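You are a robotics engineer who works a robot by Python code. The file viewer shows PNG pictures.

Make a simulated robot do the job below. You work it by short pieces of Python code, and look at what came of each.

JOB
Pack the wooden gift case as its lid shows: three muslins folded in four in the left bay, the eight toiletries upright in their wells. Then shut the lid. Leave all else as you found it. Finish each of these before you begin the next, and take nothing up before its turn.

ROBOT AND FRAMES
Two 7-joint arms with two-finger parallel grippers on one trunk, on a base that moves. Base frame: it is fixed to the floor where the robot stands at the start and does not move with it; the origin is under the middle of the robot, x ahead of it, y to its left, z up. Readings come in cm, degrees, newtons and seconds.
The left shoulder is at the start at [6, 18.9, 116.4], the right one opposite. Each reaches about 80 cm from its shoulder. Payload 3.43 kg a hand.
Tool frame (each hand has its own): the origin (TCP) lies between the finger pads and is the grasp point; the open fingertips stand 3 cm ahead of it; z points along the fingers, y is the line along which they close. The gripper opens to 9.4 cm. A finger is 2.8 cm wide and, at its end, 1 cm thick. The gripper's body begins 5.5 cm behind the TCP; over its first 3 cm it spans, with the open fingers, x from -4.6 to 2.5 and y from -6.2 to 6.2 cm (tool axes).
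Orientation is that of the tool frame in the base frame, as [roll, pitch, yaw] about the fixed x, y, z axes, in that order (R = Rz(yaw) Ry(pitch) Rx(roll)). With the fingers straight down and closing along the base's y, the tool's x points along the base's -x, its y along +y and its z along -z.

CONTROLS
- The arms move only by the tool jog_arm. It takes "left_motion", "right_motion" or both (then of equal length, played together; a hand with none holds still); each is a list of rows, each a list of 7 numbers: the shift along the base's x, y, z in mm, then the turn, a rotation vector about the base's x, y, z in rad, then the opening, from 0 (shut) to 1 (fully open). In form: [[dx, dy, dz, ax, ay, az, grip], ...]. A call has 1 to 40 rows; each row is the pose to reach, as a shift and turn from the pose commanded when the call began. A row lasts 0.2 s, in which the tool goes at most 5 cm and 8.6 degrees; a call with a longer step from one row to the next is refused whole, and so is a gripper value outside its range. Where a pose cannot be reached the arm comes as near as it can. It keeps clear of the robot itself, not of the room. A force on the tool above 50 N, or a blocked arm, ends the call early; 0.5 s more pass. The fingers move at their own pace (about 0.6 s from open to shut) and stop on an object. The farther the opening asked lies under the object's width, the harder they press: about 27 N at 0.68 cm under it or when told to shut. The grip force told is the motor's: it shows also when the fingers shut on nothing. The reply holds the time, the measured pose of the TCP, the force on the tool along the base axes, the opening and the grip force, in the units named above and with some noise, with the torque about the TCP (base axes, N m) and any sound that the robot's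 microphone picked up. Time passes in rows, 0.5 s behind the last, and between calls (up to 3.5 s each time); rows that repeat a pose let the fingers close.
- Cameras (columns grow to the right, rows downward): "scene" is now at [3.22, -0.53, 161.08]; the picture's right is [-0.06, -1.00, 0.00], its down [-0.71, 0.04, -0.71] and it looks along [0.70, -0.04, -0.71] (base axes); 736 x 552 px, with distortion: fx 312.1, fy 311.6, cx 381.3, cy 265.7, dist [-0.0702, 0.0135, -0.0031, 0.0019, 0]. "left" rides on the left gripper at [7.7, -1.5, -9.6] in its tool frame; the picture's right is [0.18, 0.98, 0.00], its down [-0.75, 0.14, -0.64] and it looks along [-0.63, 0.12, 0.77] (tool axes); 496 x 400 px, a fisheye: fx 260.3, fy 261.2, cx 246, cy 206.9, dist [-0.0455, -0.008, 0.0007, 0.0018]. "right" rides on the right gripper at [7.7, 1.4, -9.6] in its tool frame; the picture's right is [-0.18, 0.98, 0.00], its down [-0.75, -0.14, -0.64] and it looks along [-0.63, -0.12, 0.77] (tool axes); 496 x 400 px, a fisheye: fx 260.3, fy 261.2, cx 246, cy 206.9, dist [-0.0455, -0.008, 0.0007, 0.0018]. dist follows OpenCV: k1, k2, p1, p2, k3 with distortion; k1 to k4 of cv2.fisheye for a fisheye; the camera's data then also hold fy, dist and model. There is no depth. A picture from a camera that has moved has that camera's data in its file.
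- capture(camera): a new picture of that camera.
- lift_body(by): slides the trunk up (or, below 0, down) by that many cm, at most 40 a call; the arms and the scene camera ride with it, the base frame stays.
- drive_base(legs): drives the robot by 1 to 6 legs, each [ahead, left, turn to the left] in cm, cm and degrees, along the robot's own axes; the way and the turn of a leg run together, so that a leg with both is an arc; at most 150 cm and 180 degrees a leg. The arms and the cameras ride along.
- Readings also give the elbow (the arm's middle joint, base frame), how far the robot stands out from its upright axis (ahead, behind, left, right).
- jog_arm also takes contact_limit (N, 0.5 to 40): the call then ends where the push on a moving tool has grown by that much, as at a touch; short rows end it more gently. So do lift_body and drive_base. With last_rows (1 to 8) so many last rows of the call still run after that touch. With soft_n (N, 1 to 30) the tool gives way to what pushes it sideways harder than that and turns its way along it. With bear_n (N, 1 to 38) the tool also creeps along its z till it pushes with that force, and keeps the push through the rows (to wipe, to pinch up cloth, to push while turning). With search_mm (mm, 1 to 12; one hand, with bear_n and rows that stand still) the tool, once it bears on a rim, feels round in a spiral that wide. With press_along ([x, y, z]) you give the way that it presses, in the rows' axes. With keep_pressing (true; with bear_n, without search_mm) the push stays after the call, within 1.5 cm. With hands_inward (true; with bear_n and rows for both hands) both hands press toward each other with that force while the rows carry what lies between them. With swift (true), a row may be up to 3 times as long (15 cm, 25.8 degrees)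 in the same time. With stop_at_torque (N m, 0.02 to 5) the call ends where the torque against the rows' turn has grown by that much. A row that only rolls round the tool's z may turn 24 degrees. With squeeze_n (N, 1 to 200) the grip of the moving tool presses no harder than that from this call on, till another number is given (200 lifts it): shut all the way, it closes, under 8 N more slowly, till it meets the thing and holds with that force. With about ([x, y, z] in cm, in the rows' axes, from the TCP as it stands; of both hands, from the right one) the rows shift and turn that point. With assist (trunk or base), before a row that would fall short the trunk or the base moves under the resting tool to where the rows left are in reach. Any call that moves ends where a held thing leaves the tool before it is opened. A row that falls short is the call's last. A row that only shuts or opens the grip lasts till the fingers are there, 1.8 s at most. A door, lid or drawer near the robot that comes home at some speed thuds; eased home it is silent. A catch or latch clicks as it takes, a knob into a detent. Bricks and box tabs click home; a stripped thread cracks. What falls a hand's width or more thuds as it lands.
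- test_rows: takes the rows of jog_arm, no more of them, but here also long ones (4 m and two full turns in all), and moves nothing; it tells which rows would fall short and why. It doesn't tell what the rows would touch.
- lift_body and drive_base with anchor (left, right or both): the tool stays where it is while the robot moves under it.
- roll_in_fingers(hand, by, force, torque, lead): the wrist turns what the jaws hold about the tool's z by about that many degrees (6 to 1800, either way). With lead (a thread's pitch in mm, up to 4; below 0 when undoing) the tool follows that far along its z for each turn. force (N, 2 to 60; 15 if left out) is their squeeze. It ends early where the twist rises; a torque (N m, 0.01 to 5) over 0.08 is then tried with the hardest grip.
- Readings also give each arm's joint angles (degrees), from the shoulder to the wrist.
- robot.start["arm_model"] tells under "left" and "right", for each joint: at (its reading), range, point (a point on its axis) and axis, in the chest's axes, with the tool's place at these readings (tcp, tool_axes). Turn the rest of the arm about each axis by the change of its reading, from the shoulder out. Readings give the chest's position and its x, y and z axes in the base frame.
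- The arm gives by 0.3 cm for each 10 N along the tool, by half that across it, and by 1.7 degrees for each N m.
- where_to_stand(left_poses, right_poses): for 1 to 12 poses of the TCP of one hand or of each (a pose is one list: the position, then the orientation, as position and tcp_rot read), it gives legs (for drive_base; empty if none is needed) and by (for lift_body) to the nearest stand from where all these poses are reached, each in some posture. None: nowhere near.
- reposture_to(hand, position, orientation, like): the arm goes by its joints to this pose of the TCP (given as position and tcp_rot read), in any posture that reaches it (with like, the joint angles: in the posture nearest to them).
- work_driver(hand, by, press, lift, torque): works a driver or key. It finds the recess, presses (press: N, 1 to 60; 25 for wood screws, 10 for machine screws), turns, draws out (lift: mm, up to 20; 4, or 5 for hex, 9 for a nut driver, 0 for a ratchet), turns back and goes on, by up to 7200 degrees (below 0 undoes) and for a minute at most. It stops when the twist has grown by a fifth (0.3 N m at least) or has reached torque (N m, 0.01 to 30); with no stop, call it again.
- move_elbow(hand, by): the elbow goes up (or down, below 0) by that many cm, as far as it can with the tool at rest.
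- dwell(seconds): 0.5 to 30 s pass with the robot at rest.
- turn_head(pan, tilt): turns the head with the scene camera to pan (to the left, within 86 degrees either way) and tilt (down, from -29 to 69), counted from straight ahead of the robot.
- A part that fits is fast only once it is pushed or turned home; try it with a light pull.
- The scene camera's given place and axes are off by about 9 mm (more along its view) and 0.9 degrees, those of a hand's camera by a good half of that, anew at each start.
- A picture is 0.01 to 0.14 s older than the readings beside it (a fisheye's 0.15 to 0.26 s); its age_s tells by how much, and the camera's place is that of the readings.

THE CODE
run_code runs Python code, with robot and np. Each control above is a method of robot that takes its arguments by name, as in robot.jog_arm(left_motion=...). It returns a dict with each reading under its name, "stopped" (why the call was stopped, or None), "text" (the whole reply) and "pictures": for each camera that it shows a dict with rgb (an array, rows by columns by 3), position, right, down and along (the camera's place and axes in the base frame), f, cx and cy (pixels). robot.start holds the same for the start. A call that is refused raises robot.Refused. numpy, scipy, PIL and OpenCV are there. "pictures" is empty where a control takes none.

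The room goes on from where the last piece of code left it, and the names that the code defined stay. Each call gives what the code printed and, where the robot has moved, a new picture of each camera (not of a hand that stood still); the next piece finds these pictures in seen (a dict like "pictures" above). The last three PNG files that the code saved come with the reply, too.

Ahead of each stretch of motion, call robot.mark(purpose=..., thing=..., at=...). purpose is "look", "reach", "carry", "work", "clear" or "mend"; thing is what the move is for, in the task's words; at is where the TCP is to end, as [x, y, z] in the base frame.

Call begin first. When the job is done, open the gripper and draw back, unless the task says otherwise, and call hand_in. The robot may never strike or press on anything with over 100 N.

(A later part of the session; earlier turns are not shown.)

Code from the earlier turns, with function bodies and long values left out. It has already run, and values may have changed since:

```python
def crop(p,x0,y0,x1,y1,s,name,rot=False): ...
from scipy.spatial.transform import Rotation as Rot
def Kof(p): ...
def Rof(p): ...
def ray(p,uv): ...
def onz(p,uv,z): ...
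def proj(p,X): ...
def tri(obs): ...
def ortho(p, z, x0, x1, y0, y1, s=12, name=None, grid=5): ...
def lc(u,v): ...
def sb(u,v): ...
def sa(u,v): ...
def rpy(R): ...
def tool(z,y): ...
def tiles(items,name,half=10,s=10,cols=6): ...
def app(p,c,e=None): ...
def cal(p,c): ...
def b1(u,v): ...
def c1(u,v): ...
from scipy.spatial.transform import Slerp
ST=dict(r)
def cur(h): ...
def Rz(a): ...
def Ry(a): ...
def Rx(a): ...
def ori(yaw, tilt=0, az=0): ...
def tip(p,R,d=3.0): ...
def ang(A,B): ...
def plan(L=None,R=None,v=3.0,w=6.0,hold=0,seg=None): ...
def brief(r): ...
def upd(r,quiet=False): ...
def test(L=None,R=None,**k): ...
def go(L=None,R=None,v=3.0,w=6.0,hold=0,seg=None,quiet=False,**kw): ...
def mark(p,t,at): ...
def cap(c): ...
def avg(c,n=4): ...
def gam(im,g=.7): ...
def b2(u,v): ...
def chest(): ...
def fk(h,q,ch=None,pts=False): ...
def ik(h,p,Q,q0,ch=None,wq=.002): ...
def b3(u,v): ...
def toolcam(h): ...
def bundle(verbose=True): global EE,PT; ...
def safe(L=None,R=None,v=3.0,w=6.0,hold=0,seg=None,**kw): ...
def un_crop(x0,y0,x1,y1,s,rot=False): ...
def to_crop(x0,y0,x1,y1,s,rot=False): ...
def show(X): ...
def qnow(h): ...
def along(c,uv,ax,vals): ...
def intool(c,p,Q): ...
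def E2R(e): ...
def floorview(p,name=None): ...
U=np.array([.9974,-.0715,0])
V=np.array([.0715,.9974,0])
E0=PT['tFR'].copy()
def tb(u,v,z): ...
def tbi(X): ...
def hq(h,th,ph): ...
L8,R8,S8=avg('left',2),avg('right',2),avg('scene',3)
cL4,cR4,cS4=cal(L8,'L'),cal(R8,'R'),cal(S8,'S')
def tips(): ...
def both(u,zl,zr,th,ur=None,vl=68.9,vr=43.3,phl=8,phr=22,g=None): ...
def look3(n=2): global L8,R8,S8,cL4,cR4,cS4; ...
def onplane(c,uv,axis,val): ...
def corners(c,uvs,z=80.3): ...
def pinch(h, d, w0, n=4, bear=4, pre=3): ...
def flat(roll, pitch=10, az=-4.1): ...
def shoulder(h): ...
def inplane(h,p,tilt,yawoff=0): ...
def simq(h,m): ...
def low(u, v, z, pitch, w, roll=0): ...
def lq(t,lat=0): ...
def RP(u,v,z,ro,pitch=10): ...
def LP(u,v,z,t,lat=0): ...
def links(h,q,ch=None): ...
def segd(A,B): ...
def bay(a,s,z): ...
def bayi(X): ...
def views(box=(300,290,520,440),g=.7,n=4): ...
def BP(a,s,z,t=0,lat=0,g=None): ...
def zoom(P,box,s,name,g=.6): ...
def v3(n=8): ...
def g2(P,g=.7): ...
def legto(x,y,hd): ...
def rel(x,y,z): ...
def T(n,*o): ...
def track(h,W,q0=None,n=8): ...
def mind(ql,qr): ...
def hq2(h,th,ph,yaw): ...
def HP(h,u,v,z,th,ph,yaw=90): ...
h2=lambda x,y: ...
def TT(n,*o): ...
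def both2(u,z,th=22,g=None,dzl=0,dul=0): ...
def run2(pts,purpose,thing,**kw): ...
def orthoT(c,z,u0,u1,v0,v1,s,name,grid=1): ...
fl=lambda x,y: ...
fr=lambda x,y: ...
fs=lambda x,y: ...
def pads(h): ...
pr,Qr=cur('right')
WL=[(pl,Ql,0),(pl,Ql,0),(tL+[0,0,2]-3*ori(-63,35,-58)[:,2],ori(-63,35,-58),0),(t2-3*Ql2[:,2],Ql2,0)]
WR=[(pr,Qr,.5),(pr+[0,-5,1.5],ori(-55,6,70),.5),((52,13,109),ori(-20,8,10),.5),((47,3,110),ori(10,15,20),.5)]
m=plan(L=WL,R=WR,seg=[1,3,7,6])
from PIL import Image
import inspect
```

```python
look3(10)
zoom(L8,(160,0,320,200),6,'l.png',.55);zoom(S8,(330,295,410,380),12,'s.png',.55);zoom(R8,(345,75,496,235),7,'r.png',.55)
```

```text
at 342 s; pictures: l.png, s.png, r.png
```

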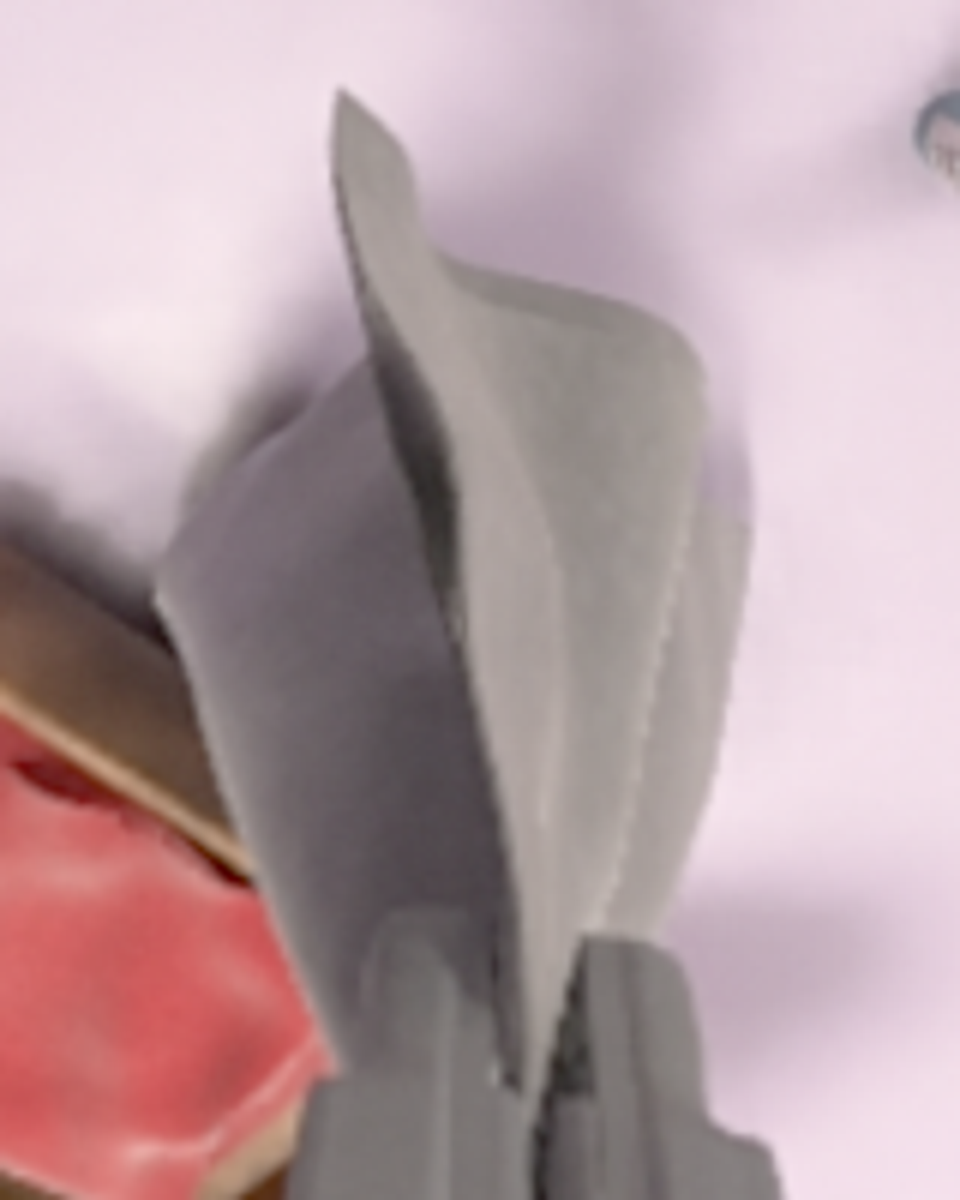

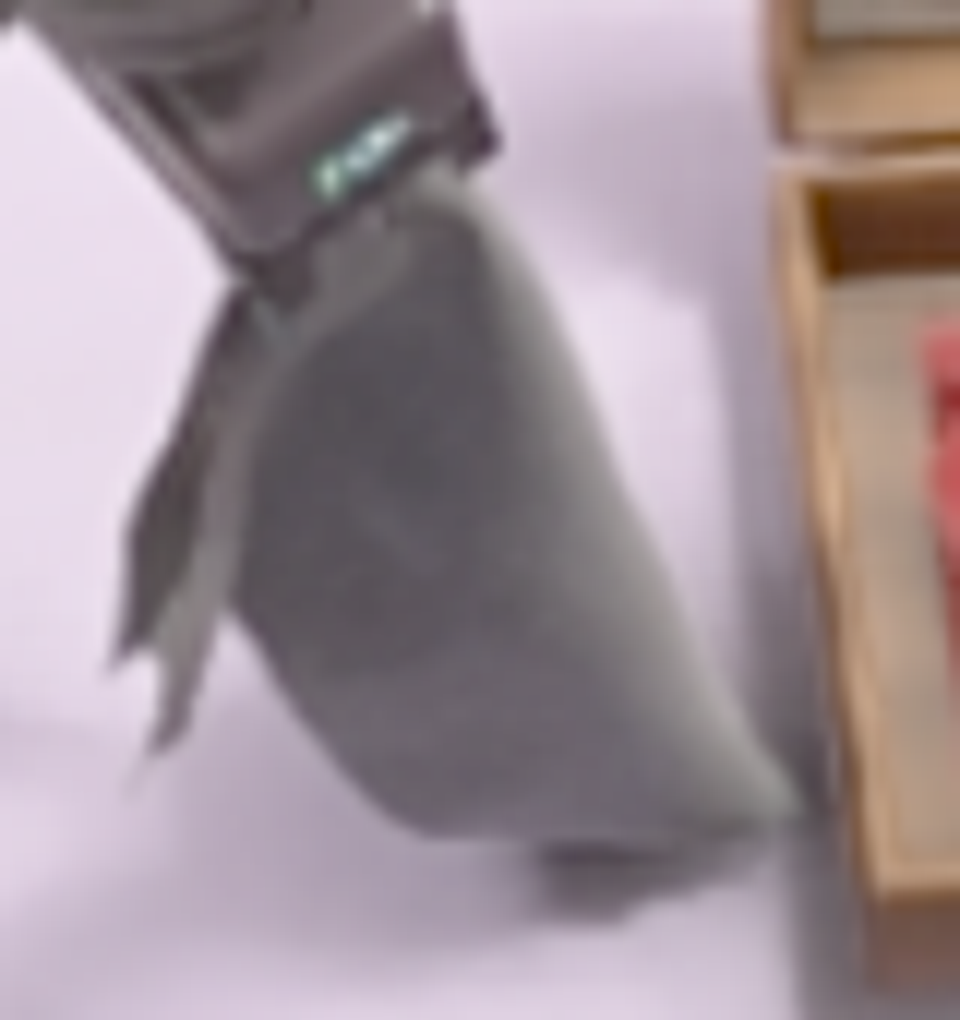

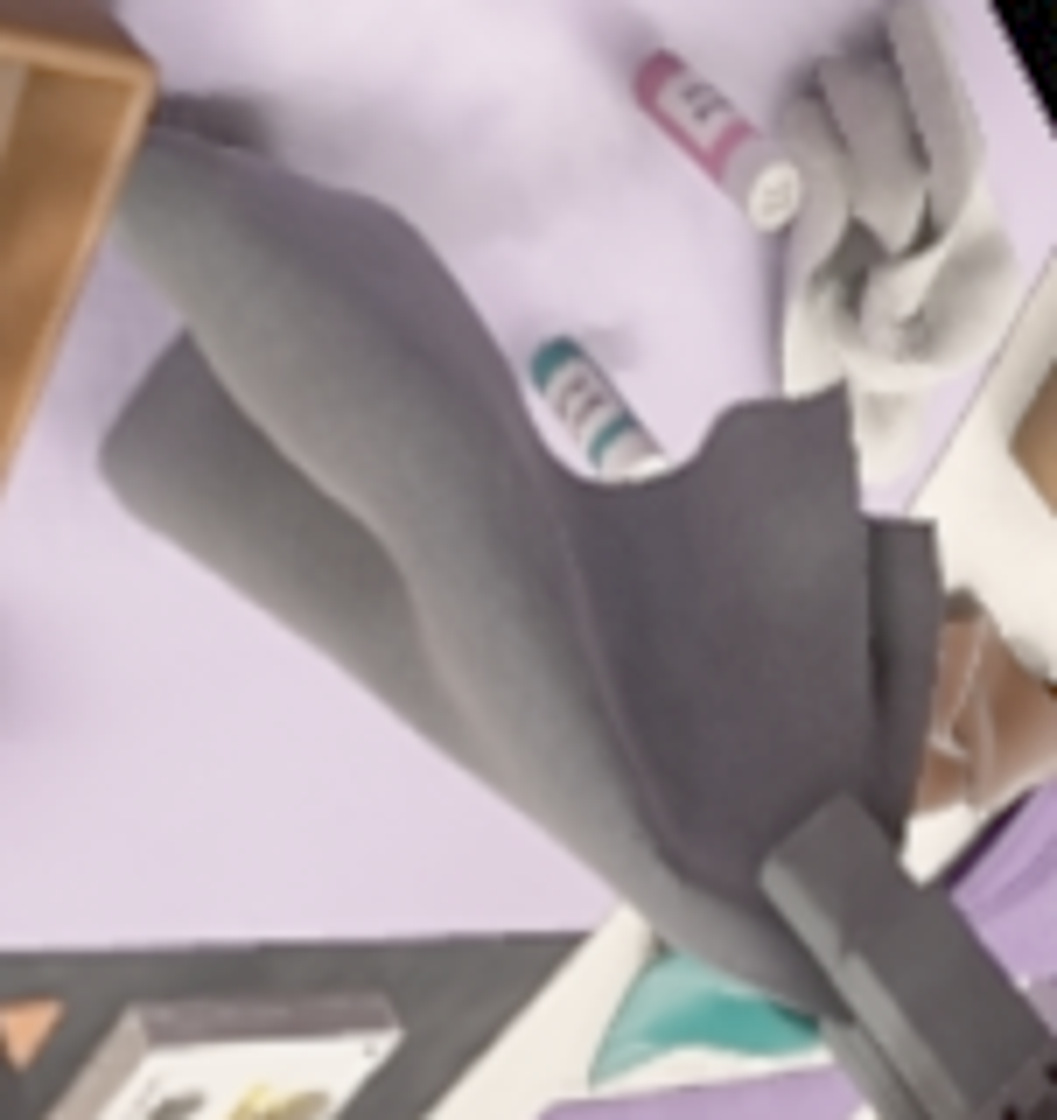

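```python
fl=lambda x,y:(160+(x+.5)/6-.5,(y+.5)/6-.5);fs=lambda x,y:(330+(x+.5)/12-.5,295+(y+.5)/12-.5);fr=lambda x,y:(345+(x+.5)/7-.5,75+(y+.5)/7-.5)
p,Q=cur('left');A=p+3*Q[:,2];print('tip',A,Q.round(2))
def pl(X):
    a=proj(cL4,X);b=proj(cS4,X);c=proj(cR4,X)
    print('   L',((a-[160,0]+.5)*6).round(),'S',((b-[330,295]+.5)*12).round(),'R',((c-[345,75]+.5)*7).round(),'tool',(Q.T@(X-p)).round(1))
pl(A)
X=T('near tip',(cS4,fs(150,755)),(cR4,fr(845,383)),(cL4,fl(340,88)));pl(X)
X=T('far tip',(cS4,fs(112,668)),(cR4,fr(935,520)));pl(X)
X=T('lobe1',(cS4,fs(800,810)),(cL4,fl(158,590)));pl(X)
X=T('knee',(cS4,fs(420,830)),(cR4,fr(380,200)));pl(X)
X=T('knee2',(cS4,fs(235,600)),(cR4,fr(600,487)));pl(X)
X=T('lobe2',(cL4,fl(750,520)),(cR4,fr(100,460)));pl(X)
X=T('lobe2b',(cL4,fl(700,370)),(cR4,fr(100,460)));pl(X)
```

```text
tip [ 57.84327927  33.2967171  102.95541831] [[-0.49  0.86  0.16]
 [ 0.85  0.51 -0.13]
 [-0.19  0.07 -0.98]]
   L [ 526. 1041.] S [318. 247.] R [775. 870.] tool [-0.  0.  3.]
near tip [51.37 37.84 95.25] [-6.5  4.5 -7.7] 11.0 2.4
   L [328. 100.] S [140. 778.] R [842. 400.] tool [ 8.5 -3.8  8.9]
far tip [51.48 37.99 99.07] [-6.4  4.7 -3.9] 8.8 0.8
   L [317. 150.] S [112. 676.] R [935. 526.] tool [ 7.8 -3.4  5.2]
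lobe1 [56.28 23.37 80.38] [ -1.6  -9.9 -22.6] 24.7 0.1
   L [159. 591.] S [800. 811.] R [ 36. 127.] tool [-3.3 -8.  26.1]
knee [55.54 32.32 83.36] [ -2.3  -1.  -19.6] 19.8 0.2
   L [361. 333.] S [421. 832.] R [380. 202.] tool [ 4.1 -3.9 21.9]
knee2 [57.6  35.73 91.38] [ -0.2   2.4 -11.6] 11.8 1.4
   L [589. 407.] S [236. 588.] R [602. 477.] tool [ 4.4  0.2 14. ]
lobe2 [69.46 31.91 75.57] [ 11.6  -1.4 -27.4] 29.8 7.8
   L [772. 567.] S [385. 490.] R [115. 421.] tool [-1.5  7.3 31.8]
lobe2b [67.45 32.9  75.18] [  9.6  -0.4 -27.8] 29.4 20.6
   L [744. 494.] S [357. 568.] R [153. 367.] tool [ 0.4  6.  31.8]
at 342 s; pictures: none, as the robot has not moved
```

```python
X=T('side1',(cR4,fr(725,408)),(cL4,fl(412,172)));pl(X)
X=T('side2',(cR4,fr(660,475)),(cL4,fl(440,260)));pl(X)
X=T('held',(cR4,fr(865,560)),(cL4,fl(335,170)));pl(X)
X=T('held',(cR4,fr(865,560)),(cL4,fl(365,300)));pl(X)
for n,P in [('neroli',(43.94,21.92,80)),('rose',(51.05,43.68,80)),('mint',(61.82,44.2,80)),('lime',(43.71,7,80))]: print(n,tbi(P))
print('bay FL',tbi(bay(-10,-.8,0)),E0,U,V)
zoom(S8,(0,0,736,552),2,'s.png',.8)
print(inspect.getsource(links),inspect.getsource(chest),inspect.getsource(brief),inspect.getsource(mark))
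```

```text
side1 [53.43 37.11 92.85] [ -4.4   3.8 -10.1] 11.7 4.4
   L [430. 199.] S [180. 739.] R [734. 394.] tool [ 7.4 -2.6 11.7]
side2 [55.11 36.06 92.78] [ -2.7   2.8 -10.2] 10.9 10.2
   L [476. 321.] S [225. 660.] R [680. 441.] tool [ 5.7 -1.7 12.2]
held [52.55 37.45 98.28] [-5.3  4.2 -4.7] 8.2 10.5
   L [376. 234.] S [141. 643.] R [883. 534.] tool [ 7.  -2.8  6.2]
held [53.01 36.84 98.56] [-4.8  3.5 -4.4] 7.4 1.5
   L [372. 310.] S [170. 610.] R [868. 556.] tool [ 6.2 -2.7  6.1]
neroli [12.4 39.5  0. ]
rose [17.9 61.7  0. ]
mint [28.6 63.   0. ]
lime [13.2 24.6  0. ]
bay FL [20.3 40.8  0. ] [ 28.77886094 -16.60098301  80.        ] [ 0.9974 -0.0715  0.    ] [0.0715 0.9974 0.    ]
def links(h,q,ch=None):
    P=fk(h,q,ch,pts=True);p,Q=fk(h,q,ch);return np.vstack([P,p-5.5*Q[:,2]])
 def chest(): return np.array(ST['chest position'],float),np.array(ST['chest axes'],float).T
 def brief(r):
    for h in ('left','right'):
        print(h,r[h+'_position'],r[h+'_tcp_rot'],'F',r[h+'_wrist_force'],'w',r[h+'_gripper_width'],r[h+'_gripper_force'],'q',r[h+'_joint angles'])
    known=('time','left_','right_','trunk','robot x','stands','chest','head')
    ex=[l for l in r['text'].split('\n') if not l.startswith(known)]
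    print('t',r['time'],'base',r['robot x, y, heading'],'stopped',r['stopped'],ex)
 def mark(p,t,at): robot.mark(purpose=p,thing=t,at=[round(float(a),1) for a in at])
at 342 s; pictures: s.png
```

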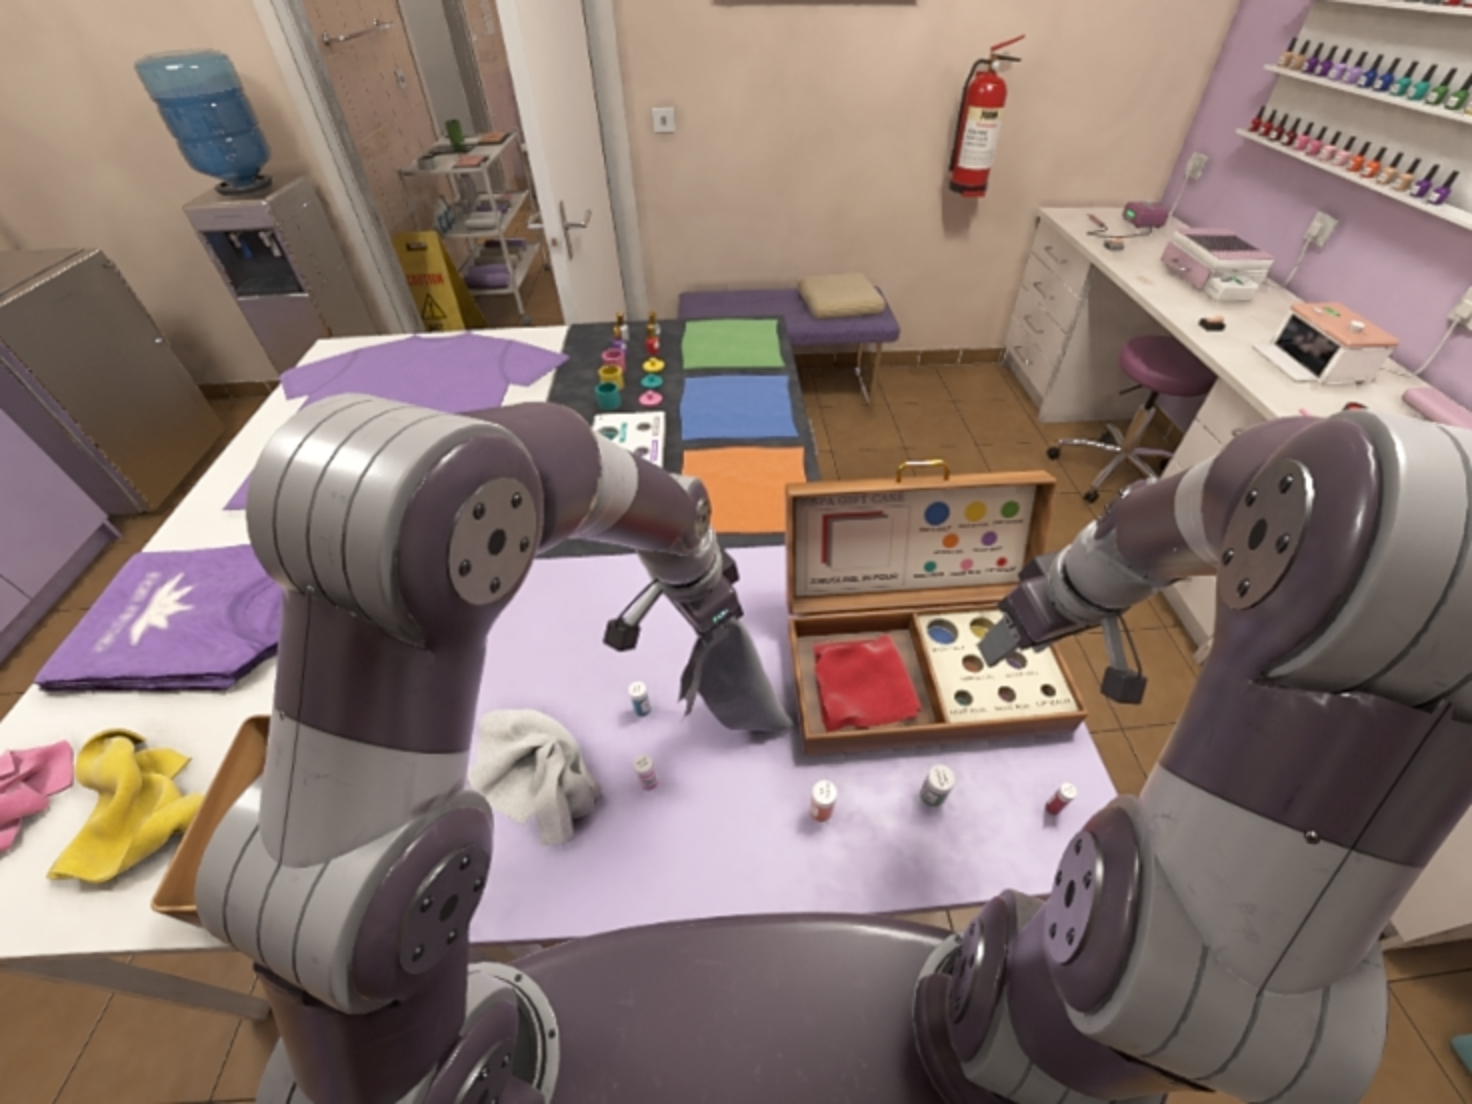

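```python
pL,QL=cur('left')
Nt=QL.T@(np.array([51.37,37.84,95.25])-pL)
c0,C=chest();ch=(c0+[0,0,7],C)
import inspect;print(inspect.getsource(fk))
def trk(h,W,q0,p,Q,ch,n=8):
    q=q0;e=0
    for P,R in W:
        sl=Slerp([0,1],Rot.from_matrix([Q,R]))
        for f in np.linspace(0,1,n+1)[1:]:
            q,e1=ik(h,p+(P-p)*f,sl(f).as_matrix(),q,ch);e=max(e,e1)
        p,Q=P,R
    return q,e
pR,QR=cur('right')
for rot in (65,80):
  for P in (rel(48,4,131),rel(51,5,133)):
    Q2=Rz(rot)@QL;N=P+Q2@Nt;az=-25+rot
    ql,el=trk('left',[(P,Q2)],qnow('left'),pL+[0,0,7],QL,ch)
    Qr=ori(az+180,60,az);Qr2=ori(az,60,az)
    for Qx in (Qr,Qr2):
        tp=N+2.7*Qx[:,2]
        qr,er=trk('right',[(tip(tp,Qx),Qx)],qnow('right'),pR+[0,0,7],QR,ch)
        print(rot,P.round(1),N.round(1),'x',Qx[:,0].round(2),ql,el,qr,er,round(segd(links('left',ql,ch),links('right',qr,ch)),1))
```

```text
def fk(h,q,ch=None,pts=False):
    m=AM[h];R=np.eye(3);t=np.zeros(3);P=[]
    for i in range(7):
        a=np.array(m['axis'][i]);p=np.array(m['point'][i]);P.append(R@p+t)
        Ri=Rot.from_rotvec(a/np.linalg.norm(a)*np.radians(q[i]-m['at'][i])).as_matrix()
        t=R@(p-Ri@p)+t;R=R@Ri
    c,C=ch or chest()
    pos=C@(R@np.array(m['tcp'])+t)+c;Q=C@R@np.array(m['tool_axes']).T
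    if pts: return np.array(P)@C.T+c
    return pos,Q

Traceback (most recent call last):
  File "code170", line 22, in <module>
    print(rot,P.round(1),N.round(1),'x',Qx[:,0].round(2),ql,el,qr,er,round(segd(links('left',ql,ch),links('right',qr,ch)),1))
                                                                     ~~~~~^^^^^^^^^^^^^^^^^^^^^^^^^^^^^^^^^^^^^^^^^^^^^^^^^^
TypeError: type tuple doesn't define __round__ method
at 342 s; pictures: none, as the robot has not moved
```

```python
for rot in (65,80):
  for P in (rel(48,4,131),rel(51,5,133)):
    Q2=Rz(rot)@QL;N=P+Q2@Nt;az=-25+rot
    ql,el=trk('left',[(P,Q2)],qnow('left'),pL+[0,0,7],QL,ch)
    for Qx in (ori(az+180,60,az),ori(az,60,az)):
        tp=N+2.7*Qx[:,2]
        qr,er=trk('right',[(tip(tp,Qx),Qx)],qnow('right'),pR+[0,0,7],QR,ch)
        print(rot,P.round(1),N.round(1),'x',Qx[:,0].round(2),ql,el,qr,er,segd(links('left',ql,ch),links('right',qr,ch)))
```

```text
65 [ 60.8  35.8 131. ] [ 54.5  32.1 120.4] x [0.38 0.32 0.87] [-23.  21. -12. 102. -11.  55.  37.] 4.75 [-15.  -2.  25. 130. 136.  38.  21.] 0 (14.7, 6, 6)
65 [ 60.8  35.8 131. ] [ 54.5  32.1 120.4] x [-0.38 -0.32 -0.87] [-23.  21. -12. 102. -11.  55.  37.] 4.75 [ -15.  -18.   48.  116.  129.   34. -150.] 0 (14.6, 6, 6)
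65 [ 63.9  36.5 133. ] [ 57.6  32.9 122.4] x [0.38 0.32 0.87] [-20.  23. -12.  97. -11.  55.  34.] 6.21 [-15.   1.  20. 125. 130.  34.  29.] 0 (13.9, 6, 6)
65 [ 63.9  36.5 133. ] [ 57.6  32.9 122.4] x [-0.38 -0.32 -0.87] [-20.  23. -12.  97. -11.  55.  34.] 6.21 [ -15.  -18.   51.  106.  119.   29. -138.] 0 (14.7, 6, 6)
80 [ 60.8  35.8 131. ] [ 55.7  30.6 120.4] x [0.29 0.41 0.87] [-24.  22. -12. 102. -13.  55.  53.] 5.88 [ -4.  11.  12. 129. 105.  48.  31.] 0 (14.6, 6, 6)
80 [ 60.8  35.8 131. ] [ 55.7  30.6 120.4] x [-0.29 -0.41 -0.87] [-24.  22. -12. 102. -13.  55.  53.] 5.88 [  -4.  -11.   49.  106.   97.   46. -137.] 0 (15.1, 6, 6)
80 [ 63.9  36.5 133. ] [ 58.7  31.4 122.4] x [0.29 0.41 0.87] [-21.  23. -12.  98. -12.  55.  50.] 7.31 [ -5.  23.  -9. 132. 102.  46.  39.] 0.33 (14.1, 6, 6)
80 [ 63.9  36.5 133. ] [ 58.7  31.4 122.4] x [-0.29 -0.41 -0.87] [-21.  23. -12.  98. -12.  55.  50.] 7.31 [  -5.   -5.   42.  102.   94.   45. -130.] 0 (14.5, 6, 6)
at 342 s; pictures: none, as the robot has not moved
```

```python
for dz in (12,16):
 ch=(c0+[0,0,dz],C)
 for rot,tl in ((72,0),(72,10)):
  for P in (rel(47,5,130),rel(51,5,130)):
    az=-25+rot
    Q2=Rz(az)@Ry(-tl)@Rz(-az)@Rz(rot)@QL;N=P+Q2@Nt
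    ql,el=trk('left',[(P,Q2)],qnow('left'),pL+[0,0,dz],QL,ch)
    Qx=ori(az,55,az)
    tp=N+2.7*Qx[:,2]
    qr,er=trk('right',[(tip(tp,Qx),Qx)],qnow('right'),pR+[0,0,dz],QR,ch)
    print(dz,tl,P.round(1),N.round(1),ql,el,qr,er,segd(links('left',ql,ch),links('right',qr,ch)))
```

```text
12 0 [ 59.9  36.9 130. ] [ 54.1  32.5 119.4] [-23.  26. -12. 104. -12.  55.  46.] 1.69 [ -13.  -18.   63.  104.  117.   35. -147.] 0 (15.1, 6, 6)
12 0 [ 63.9  36.5 130. ] [ 58.1  32.1 119.4] [-21.  31. -12.  96. -12.  55.  44.] 2.6 [ -11.  -16.   70.   89.  107.   34. -136.] 0 (15.3, 6, 6)
12 10 [ 59.9  36.9 130. ] [ 55.4  33.9 118.3] [-28.  26. -12. 105. -25.  55.  57.] 1.17 [ -15.  -17.   69.   96.  119.   33. -146.] 0 (14.7, 6, 6)
12 10 [ 63.9  36.5 130. ] [ 59.4  33.6 118.3] [-25.  31. -12.  98. -24.  55.  54.] 1.85 [ -13.  -13.   72.   83.  109.   32. -136.] 0 (13.9, 6, 6)
16 0 [ 59.9  36.9 130. ] [ 54.1  32.5 119.4] [-24.  26.  -4.  99. -13.  54.  47.] 0 [ -13.  -16.   73.   97.  123.   37. -154.] 0 (16.2, 6, 6)
16 0 [ 63.9  36.5 130. ] [ 58.1  32.1 119.4] [-21.  35. -12.  95. -12.  55.  45.] 0.68 [ -11.  -15.   80.   82.  112.   35. -142.] 0 (16.7, 6, 6)
16 10 [ 59.9  36.9 130. ] [ 55.4  33.9 118.3] [-28.  23.   0. 100. -26.  53.  60.] 0 [ -15.  -15.   79.   89.  123.   35. -152.] 0 (16.5, 6, 6)
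16 10 [ 63.9  36.5 130. ] [ 59.4  33.6 118.3] [-26.  34.  -9.  95. -25.  55.  56.] 0.01 [ -13.  -12.   83.   74.  112.   33. -140.] 0 (15.1, 6, 6)
at 342 s; pictures: none, as the robot has not moved
```

```python
P=rel(47,6,130);Q2=ori(12,15,0);N=P+Q2@Nt;az=48;Qx=ori(az,55,az);pre=tip(N-5*Qx[:,2],Qx)
mark('mend','grey muslin',P)
upd(robot.lift_body(by=15),True)
print(ST['chest position'],N,pre)
m=plan(L=[(P,Q2)],R=[(pre,Qx,.5)],v=2.5,w=6)
sl=simq('left',m);sr=simq('right',m)
for a,b in list(zip(sl,sr))[::2]: print(a,b,mind(a[0],b[0])[0])
safe(L=[(P,Q2)],R=[(pre,Qx,.5)],v=2.5,w=6)
views((280,200,480,400),n=6)
```

```text
[12.84, 35.61, 131.92] [ 54.98691197  32.34977657 119.4546018 ] [ 50.60195434  27.47978774 124.04321329]
([-23.0, 28.0, -2.0, 112.0, 5.0, 30.0, -34.0], 0.0) ([26.0, 2.0, 12.0, 124.0, 23.0, 34.0, -60.0], 0.0) 33.0
([-22.0, 26.0, -2.0, 112.0, 2.0, 31.0, -21.0], 0.0) ([23.0, -3.0, 17.0, 126.0, 38.0, 31.0, -76.0], 0.0) 30.7
([-22.0, 24.0, -3.0, 112.0, -1.0, 33.0, -6.0], 0.0) ([19.0, -8.0, 24.0, 127.0, 55.0, 31.0, -93.0], 0.0) 27.4
([-21.0, 23.0, -4.0, 111.0, -3.0, 36.0, 8.0], 0.0) ([14.0, -14.0, 34.0, 125.0, 71.0, 32.0, -110.0], 0.0) 24.9
([-21.0, 22.0, -5.0, 110.0, -6.0, 39.0, 21.0], 0.0) ([9.0, -18.0, 43.0, 123.0, 85.0, 35.0, -125.0], 0.0) 22.6
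([-21.0, 21.0, -6.0, 108.0, -8.0, 42.0, 34.0], 0.0) ([3.0, -18.0, 48.0, 122.0, 100.0, 39.0, -140.0], 0.0) 20.8
([-20.0, 21.0, -6.0, 107.0, -9.0, 45.0, 43.0], 0.0) ([-1.0, -18.0, 52.0, 119.0, 107.0, 42.0, -148.0], 0.0) 19.7
left [60.0, 37.92, 130.07] [-176.7, 14.7, -167.6] F [-0.3, 0.3, -0.9] w 0.63 11.8 q [-20.5, 21.2, -6.4, 107.1, -8.9, 44.6, 42.6]
right [50.56, 27.54, 124.12] [179.9, 55.0, -132.1] F [0.1, 0.2, -0.6] w 4.74 0.0 q [-1.1, -10.6, 41.7, 125.7, 110.9, 43.3, -153.4]
t 347.5 base [12.63, 35.65, -4.6] stopped None ["left joints allow a turn about the tool's z of: [210.0, -130.0]", "right joints allow a turn about the tool's z of: [330.0, -20.0]", 'stops so far: 2, the hardest at 50 N']
at 348 s; pictures: scene, right, left, l.png, r.png, s.png
```

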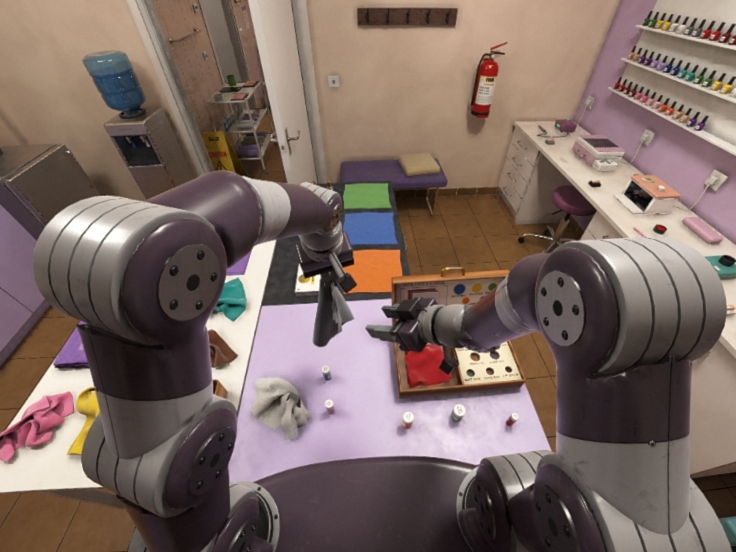

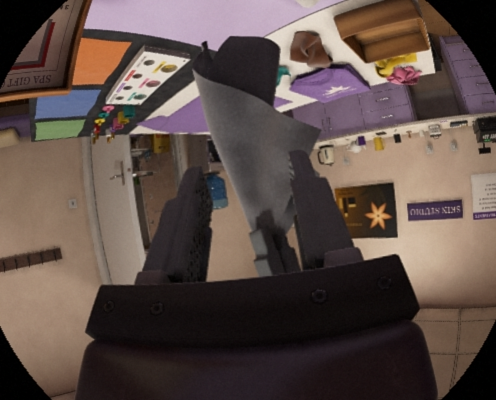

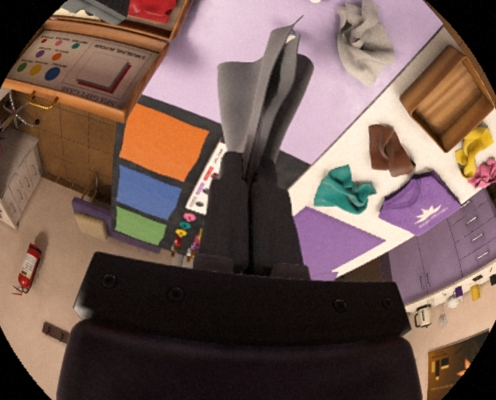

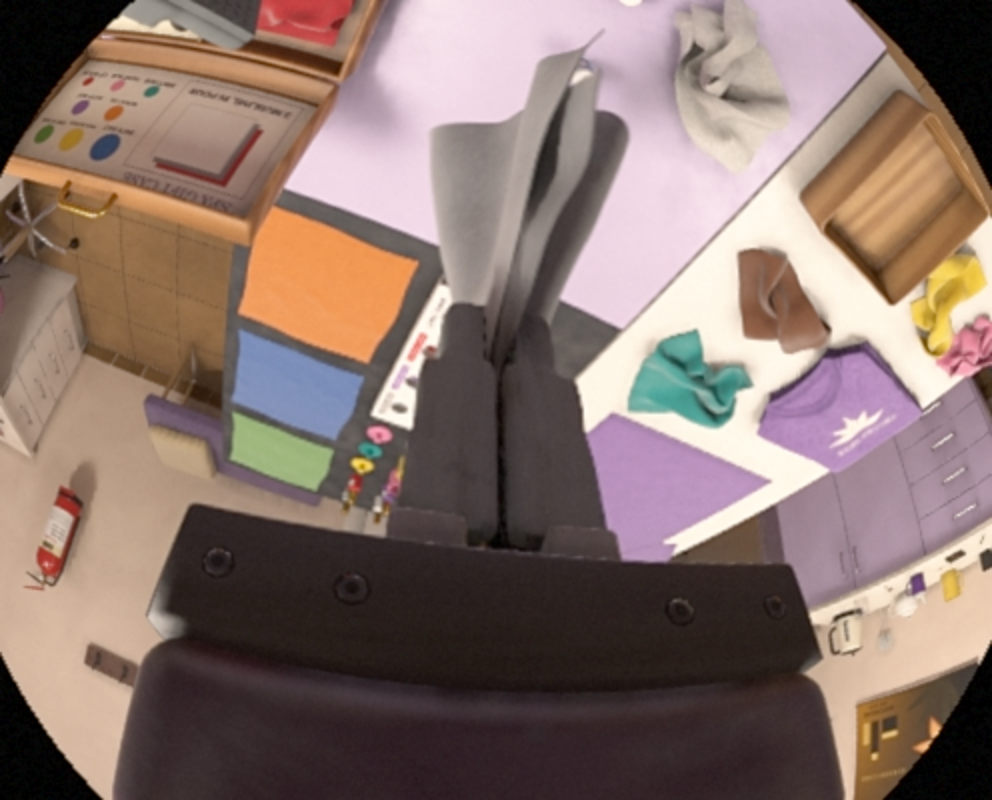

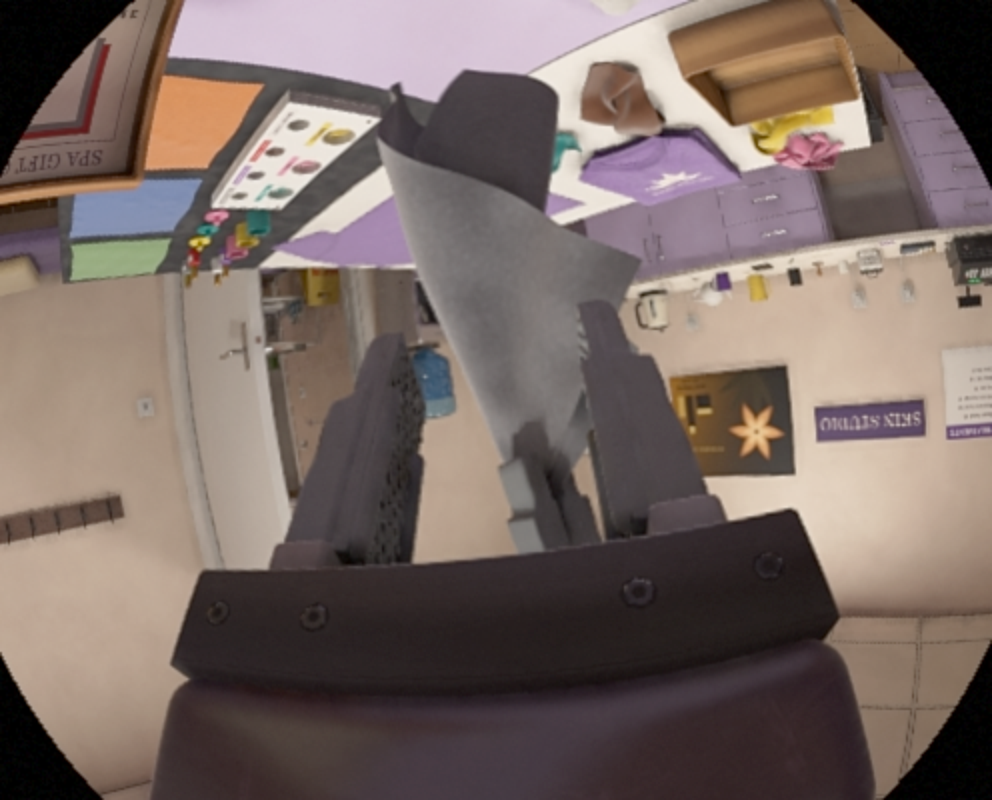

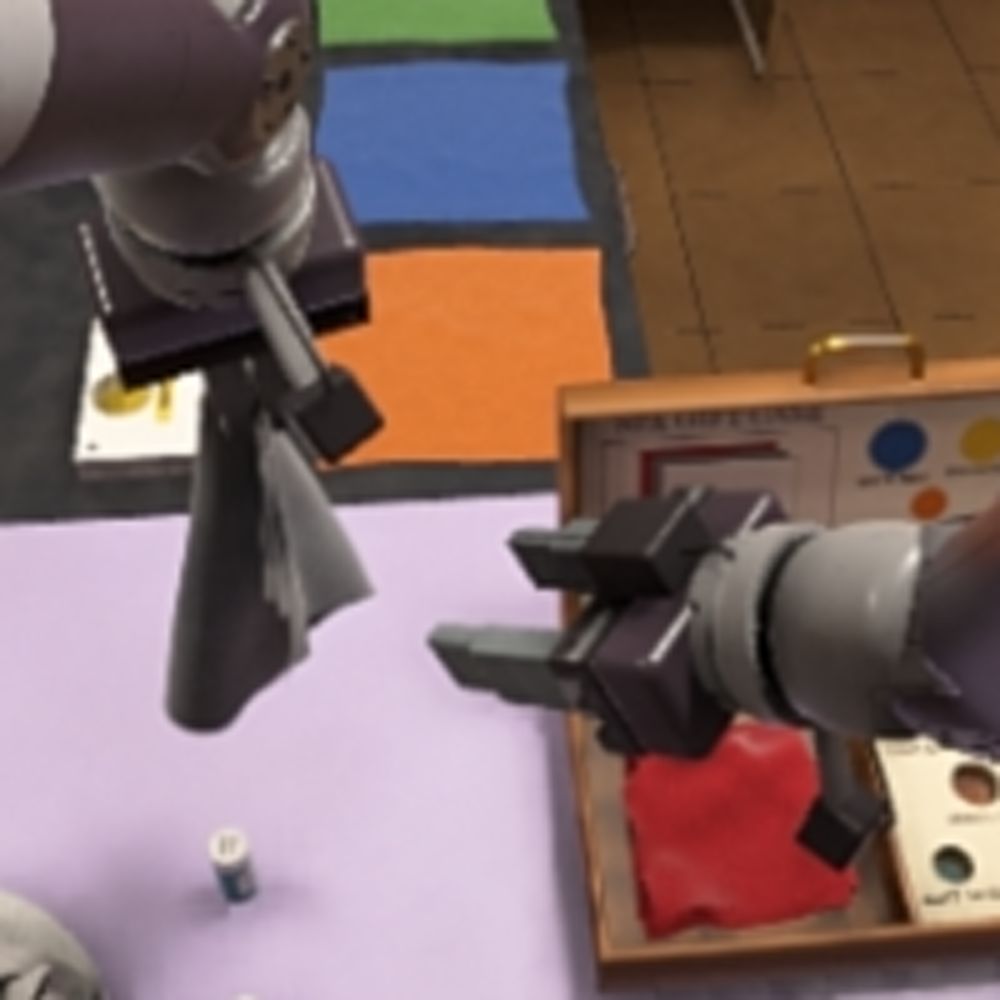

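```python
look3(10)
zoom(L8,(200,0,330,190),6,'l.png',.55);zoom(S8,(305,270,385,355),12,'s.png',.55);zoom(R8,(180,20,340,270),5,'r.png',.55)
p,Q=cur('left');A=p+3*Q[:,2];print(A)
X=T('near tip',(cL4,(301.5,14.3)),(cR4,(320,129.6)))
print(proj(cS4,X))
```

```text
[ 60.77936526  37.91453775 127.17300846]
near tip [ 52.16  37.94 119.09] [-8.6  0.  -8.1] 11.8 3.5
[336.68815322 335.71151517]
at 350 s; pictures: l.png, s.png, r.png
```

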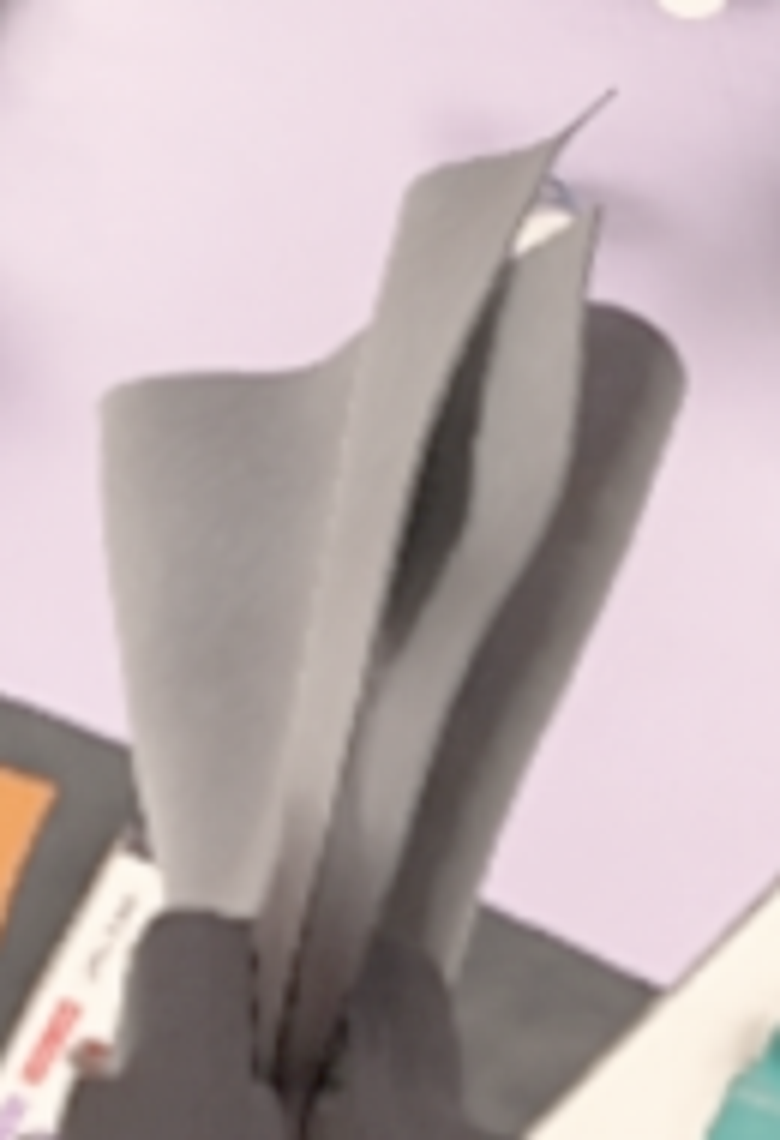

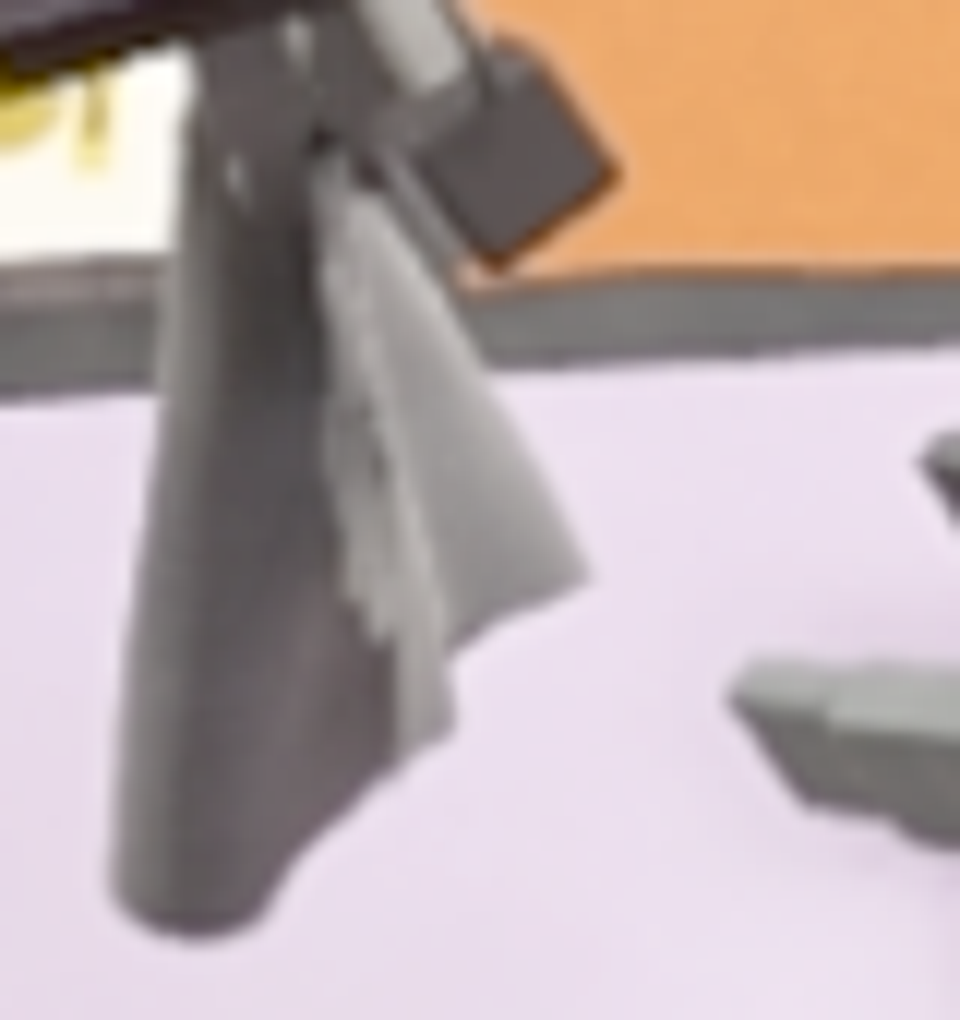

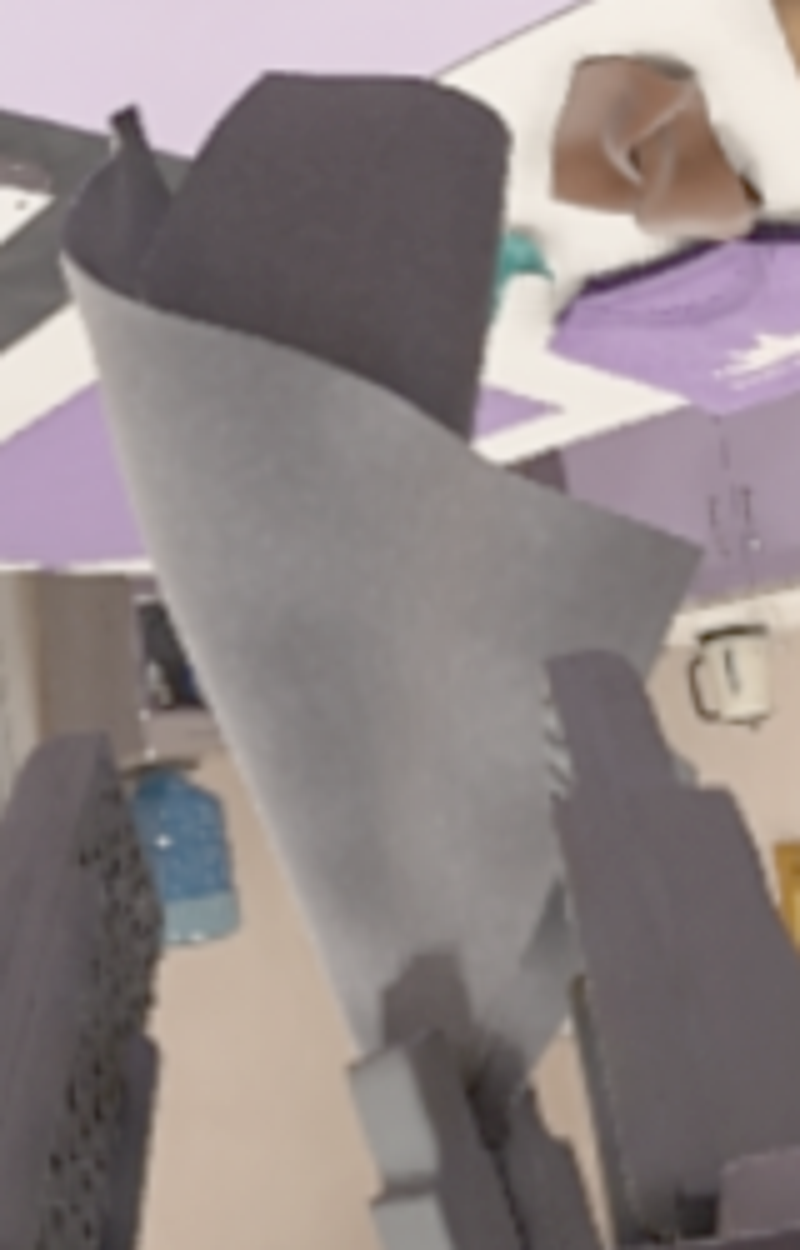

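```python
fl=lambda x,y:(200+(x+.5)/6-.5,(y+.5)/6-.5);fs=lambda x,y:(305+(x+.5)/12-.5,270+(y+.5)/12-.5);fr=lambda x,y:(180+(x+.5)/5-.5,20+(y+.5)/5-.5)
def pl(X):
    a=proj(cL4,X);b=proj(cS4,X);c=proj(cR4,X)
    print('   L',((a-[200,0]+.5)*6).round(),'S',((b-[305,270]+.5)*12).round(),'R',((c-[180,20]+.5)*5).round(),'tool',(Q.T@(X-p)).round(1))
X=T('near',(cL4,fl(616,90)),(cR4,fr(702,548)));pl(X)
X=T('near LS',(cL4,fl(616,90)),(cS4,fs(378,645)));pl(X)
X=T('far',(cL4,fl(598,205)),(cR4,fr(695,775)));pl(X)
X=T('far LS',(cL4,fl(598,205)),(cS4,fs(352,600)));pl(X)
X=T('side',(cL4,fl(420,180)),(cR4,fr(470,445)));pl(X)
X=T('side LS',(cL4,fl(420,180)),(cS4,fs(452,735)));pl(X)
X=T('side0',(cL4,fl(540,145)),(cR4,fr(600,500)));pl(X)
X=T('held',(cL4,fl(520,240)),(cR4,fr(655,665)));pl(X)
X=T('farside',(cL4,fl(515,255)),(cR4,fr(560,520)));pl(X)
X=T('farside2',(cL4,fl(480,430)),(cR4,fr(555,450)));pl(X)
```

```text
near [ 52.17  38.   119.04] [-8.6  0.1 -8.1] 11.8 3.3
   L [636.  80.] S [383. 796.] R [687. 551.] tool [10.2  2.3  8.6]
near LS [ 51.91  37.34 123.94] [-8.9 -0.6 -3.2] 9.5 4.2
   L [642. 109.] S [394. 647.] R [728. 845.] tool [9.3 1.4 3.8]
far [ 52.94  37.8  122.79] [-7.8 -0.1 -4.4] 9.0 4.0
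   L [623. 194.] S [370. 639.] R [680. 779.] tool [8.5 1.7 5.2]
far LS [ 53.06  37.75 123.66] [-7.7 -0.2 -3.5] 8.5 3.7
   L [621. 224.] S [367. 603.] R [680. 832.] tool [8.2 1.6 4.4]
side [ 55.18  36.59 116.44] [ -5.6  -1.3 -10.7] 12.2 0.6
   L [417. 182.] S [463. 724.] R [473. 445.] tool [ 8.3  0.4 11.9]
side LS [ 55.25  36.75 115.98] [ -5.5  -1.2 -11.2] 12.5 0.9
   L [426. 183.] S [457. 736.] R [472. 423.] tool [ 8.3  0.6 12.4]
side0 [ 53.6   37.65 117.84] [-7.2 -0.3 -9.3] 11.8 1.2
   L [548. 141.] S [405. 762.] R [595. 502.] tool [ 9.2  1.7 10.1]
held [ 53.78  37.8  120.88] [-7.  -0.1 -6.3] 9.4 8.0
   L [569. 215.] S [379. 661.] R [622. 675.] tool [8.2 1.6 7.3]
farside [ 55.05  38.13 117.84] [-5.7  0.2 -9.3] 11.0 2.8
   L [532. 247.] S [374. 699.] R [548. 524.] tool [ 7.7  1.9 10.5]
farside2 [ 57.27  39.7  116.07] [ -3.5   1.8 -11.1] 11.8 12.9
   L [558. 384.] S [295. 663.] R [496. 475.] tool [ 5.8  3.1 12.8]
at 350 s; pictures: none, as the robot has not moved
```

```python
N0=np.array([52.15,37.9,119.05]);rot=42
N=np.array([55,33,119.05]);P=N+Rz(rot)@(p-N0);Q2=Rz(rot)@Q
az=42;Qx=ori(az,60,az);eh=Rz(az)@[1,0,0];el=Rz(az)@[0,1,0];ez=np.array([0,0,1.])
G=lambda a,l,z:tip(N+a*eh+l*el+z*ez,Qx)
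pre=G(1.3,-1,-1)-4.2*Qx[:,2]
m=plan(L=[(P,Q2)],R=[(pre,Qx,.5)],v=2,w=6)
sl=simq('left',m);sr=simq('right',m);print(sl[-1],sr[-1],mind(sl[-1][0],sr[-1][0]))
q,e=ik('right',G(2.9,-2.3,-.8),Qx,np.array(sr[-1][0]));print(q,e,mind(sl[-1][0],q))
if mind(sl[-1][0],q)[0]>14.8:
    mark('reach','grey muslin',pre)
    safe(L=[(P,Q2)],R=[(pre,Qx,.5)],v=2,w=6)
    look3(8);zoom(L8,(200,0,330,190),6,'l.png',.55);zoom(S8,(305,270,385,355),12,'s.png',.55);zoom(R8,(180,20,340,270),5,'r.png',.55)
```

```text
([-23.0, 29.0, -12.0, 103.0, -17.0, 55.0, 91.0], 0.53) ([-6.0, -9.0, 53.0, 120.0, 132.0, 48.0, -166.0], 0.0) (19.6, 6, 6)
[ -12.    1.   53.  109.  136.   46. -166.] 0.0 (17.3, 6, 6)
NOT RUN: left hand would fall short: row 8 (row 8: joint 6 at its end (1 is at the shoulder); short by 0.3 cm and 4.0 degrees; another posture of the arm reaches the last pose; with assist the robot looks for a place from which the rows are in reach)
Traceback (most recent call last):
  File "code176", line 11, in <module>
    safe(L=[(P,Q2)],R=[(pre,Qx,.5)],v=2,w=6)
    ~~~~^^^^^^^^^^^^^^^^^^^^^^^^^^^^^^^^^^^^
  File "code20", line 5, in safe
    print('NOT RUN:',t);raise RuntimeError('reach')
                        ^^^^^^^^^^^^^^^^^^^^^^^^^^^
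RuntimeError: reach
at 350 s; pictures: scene
```

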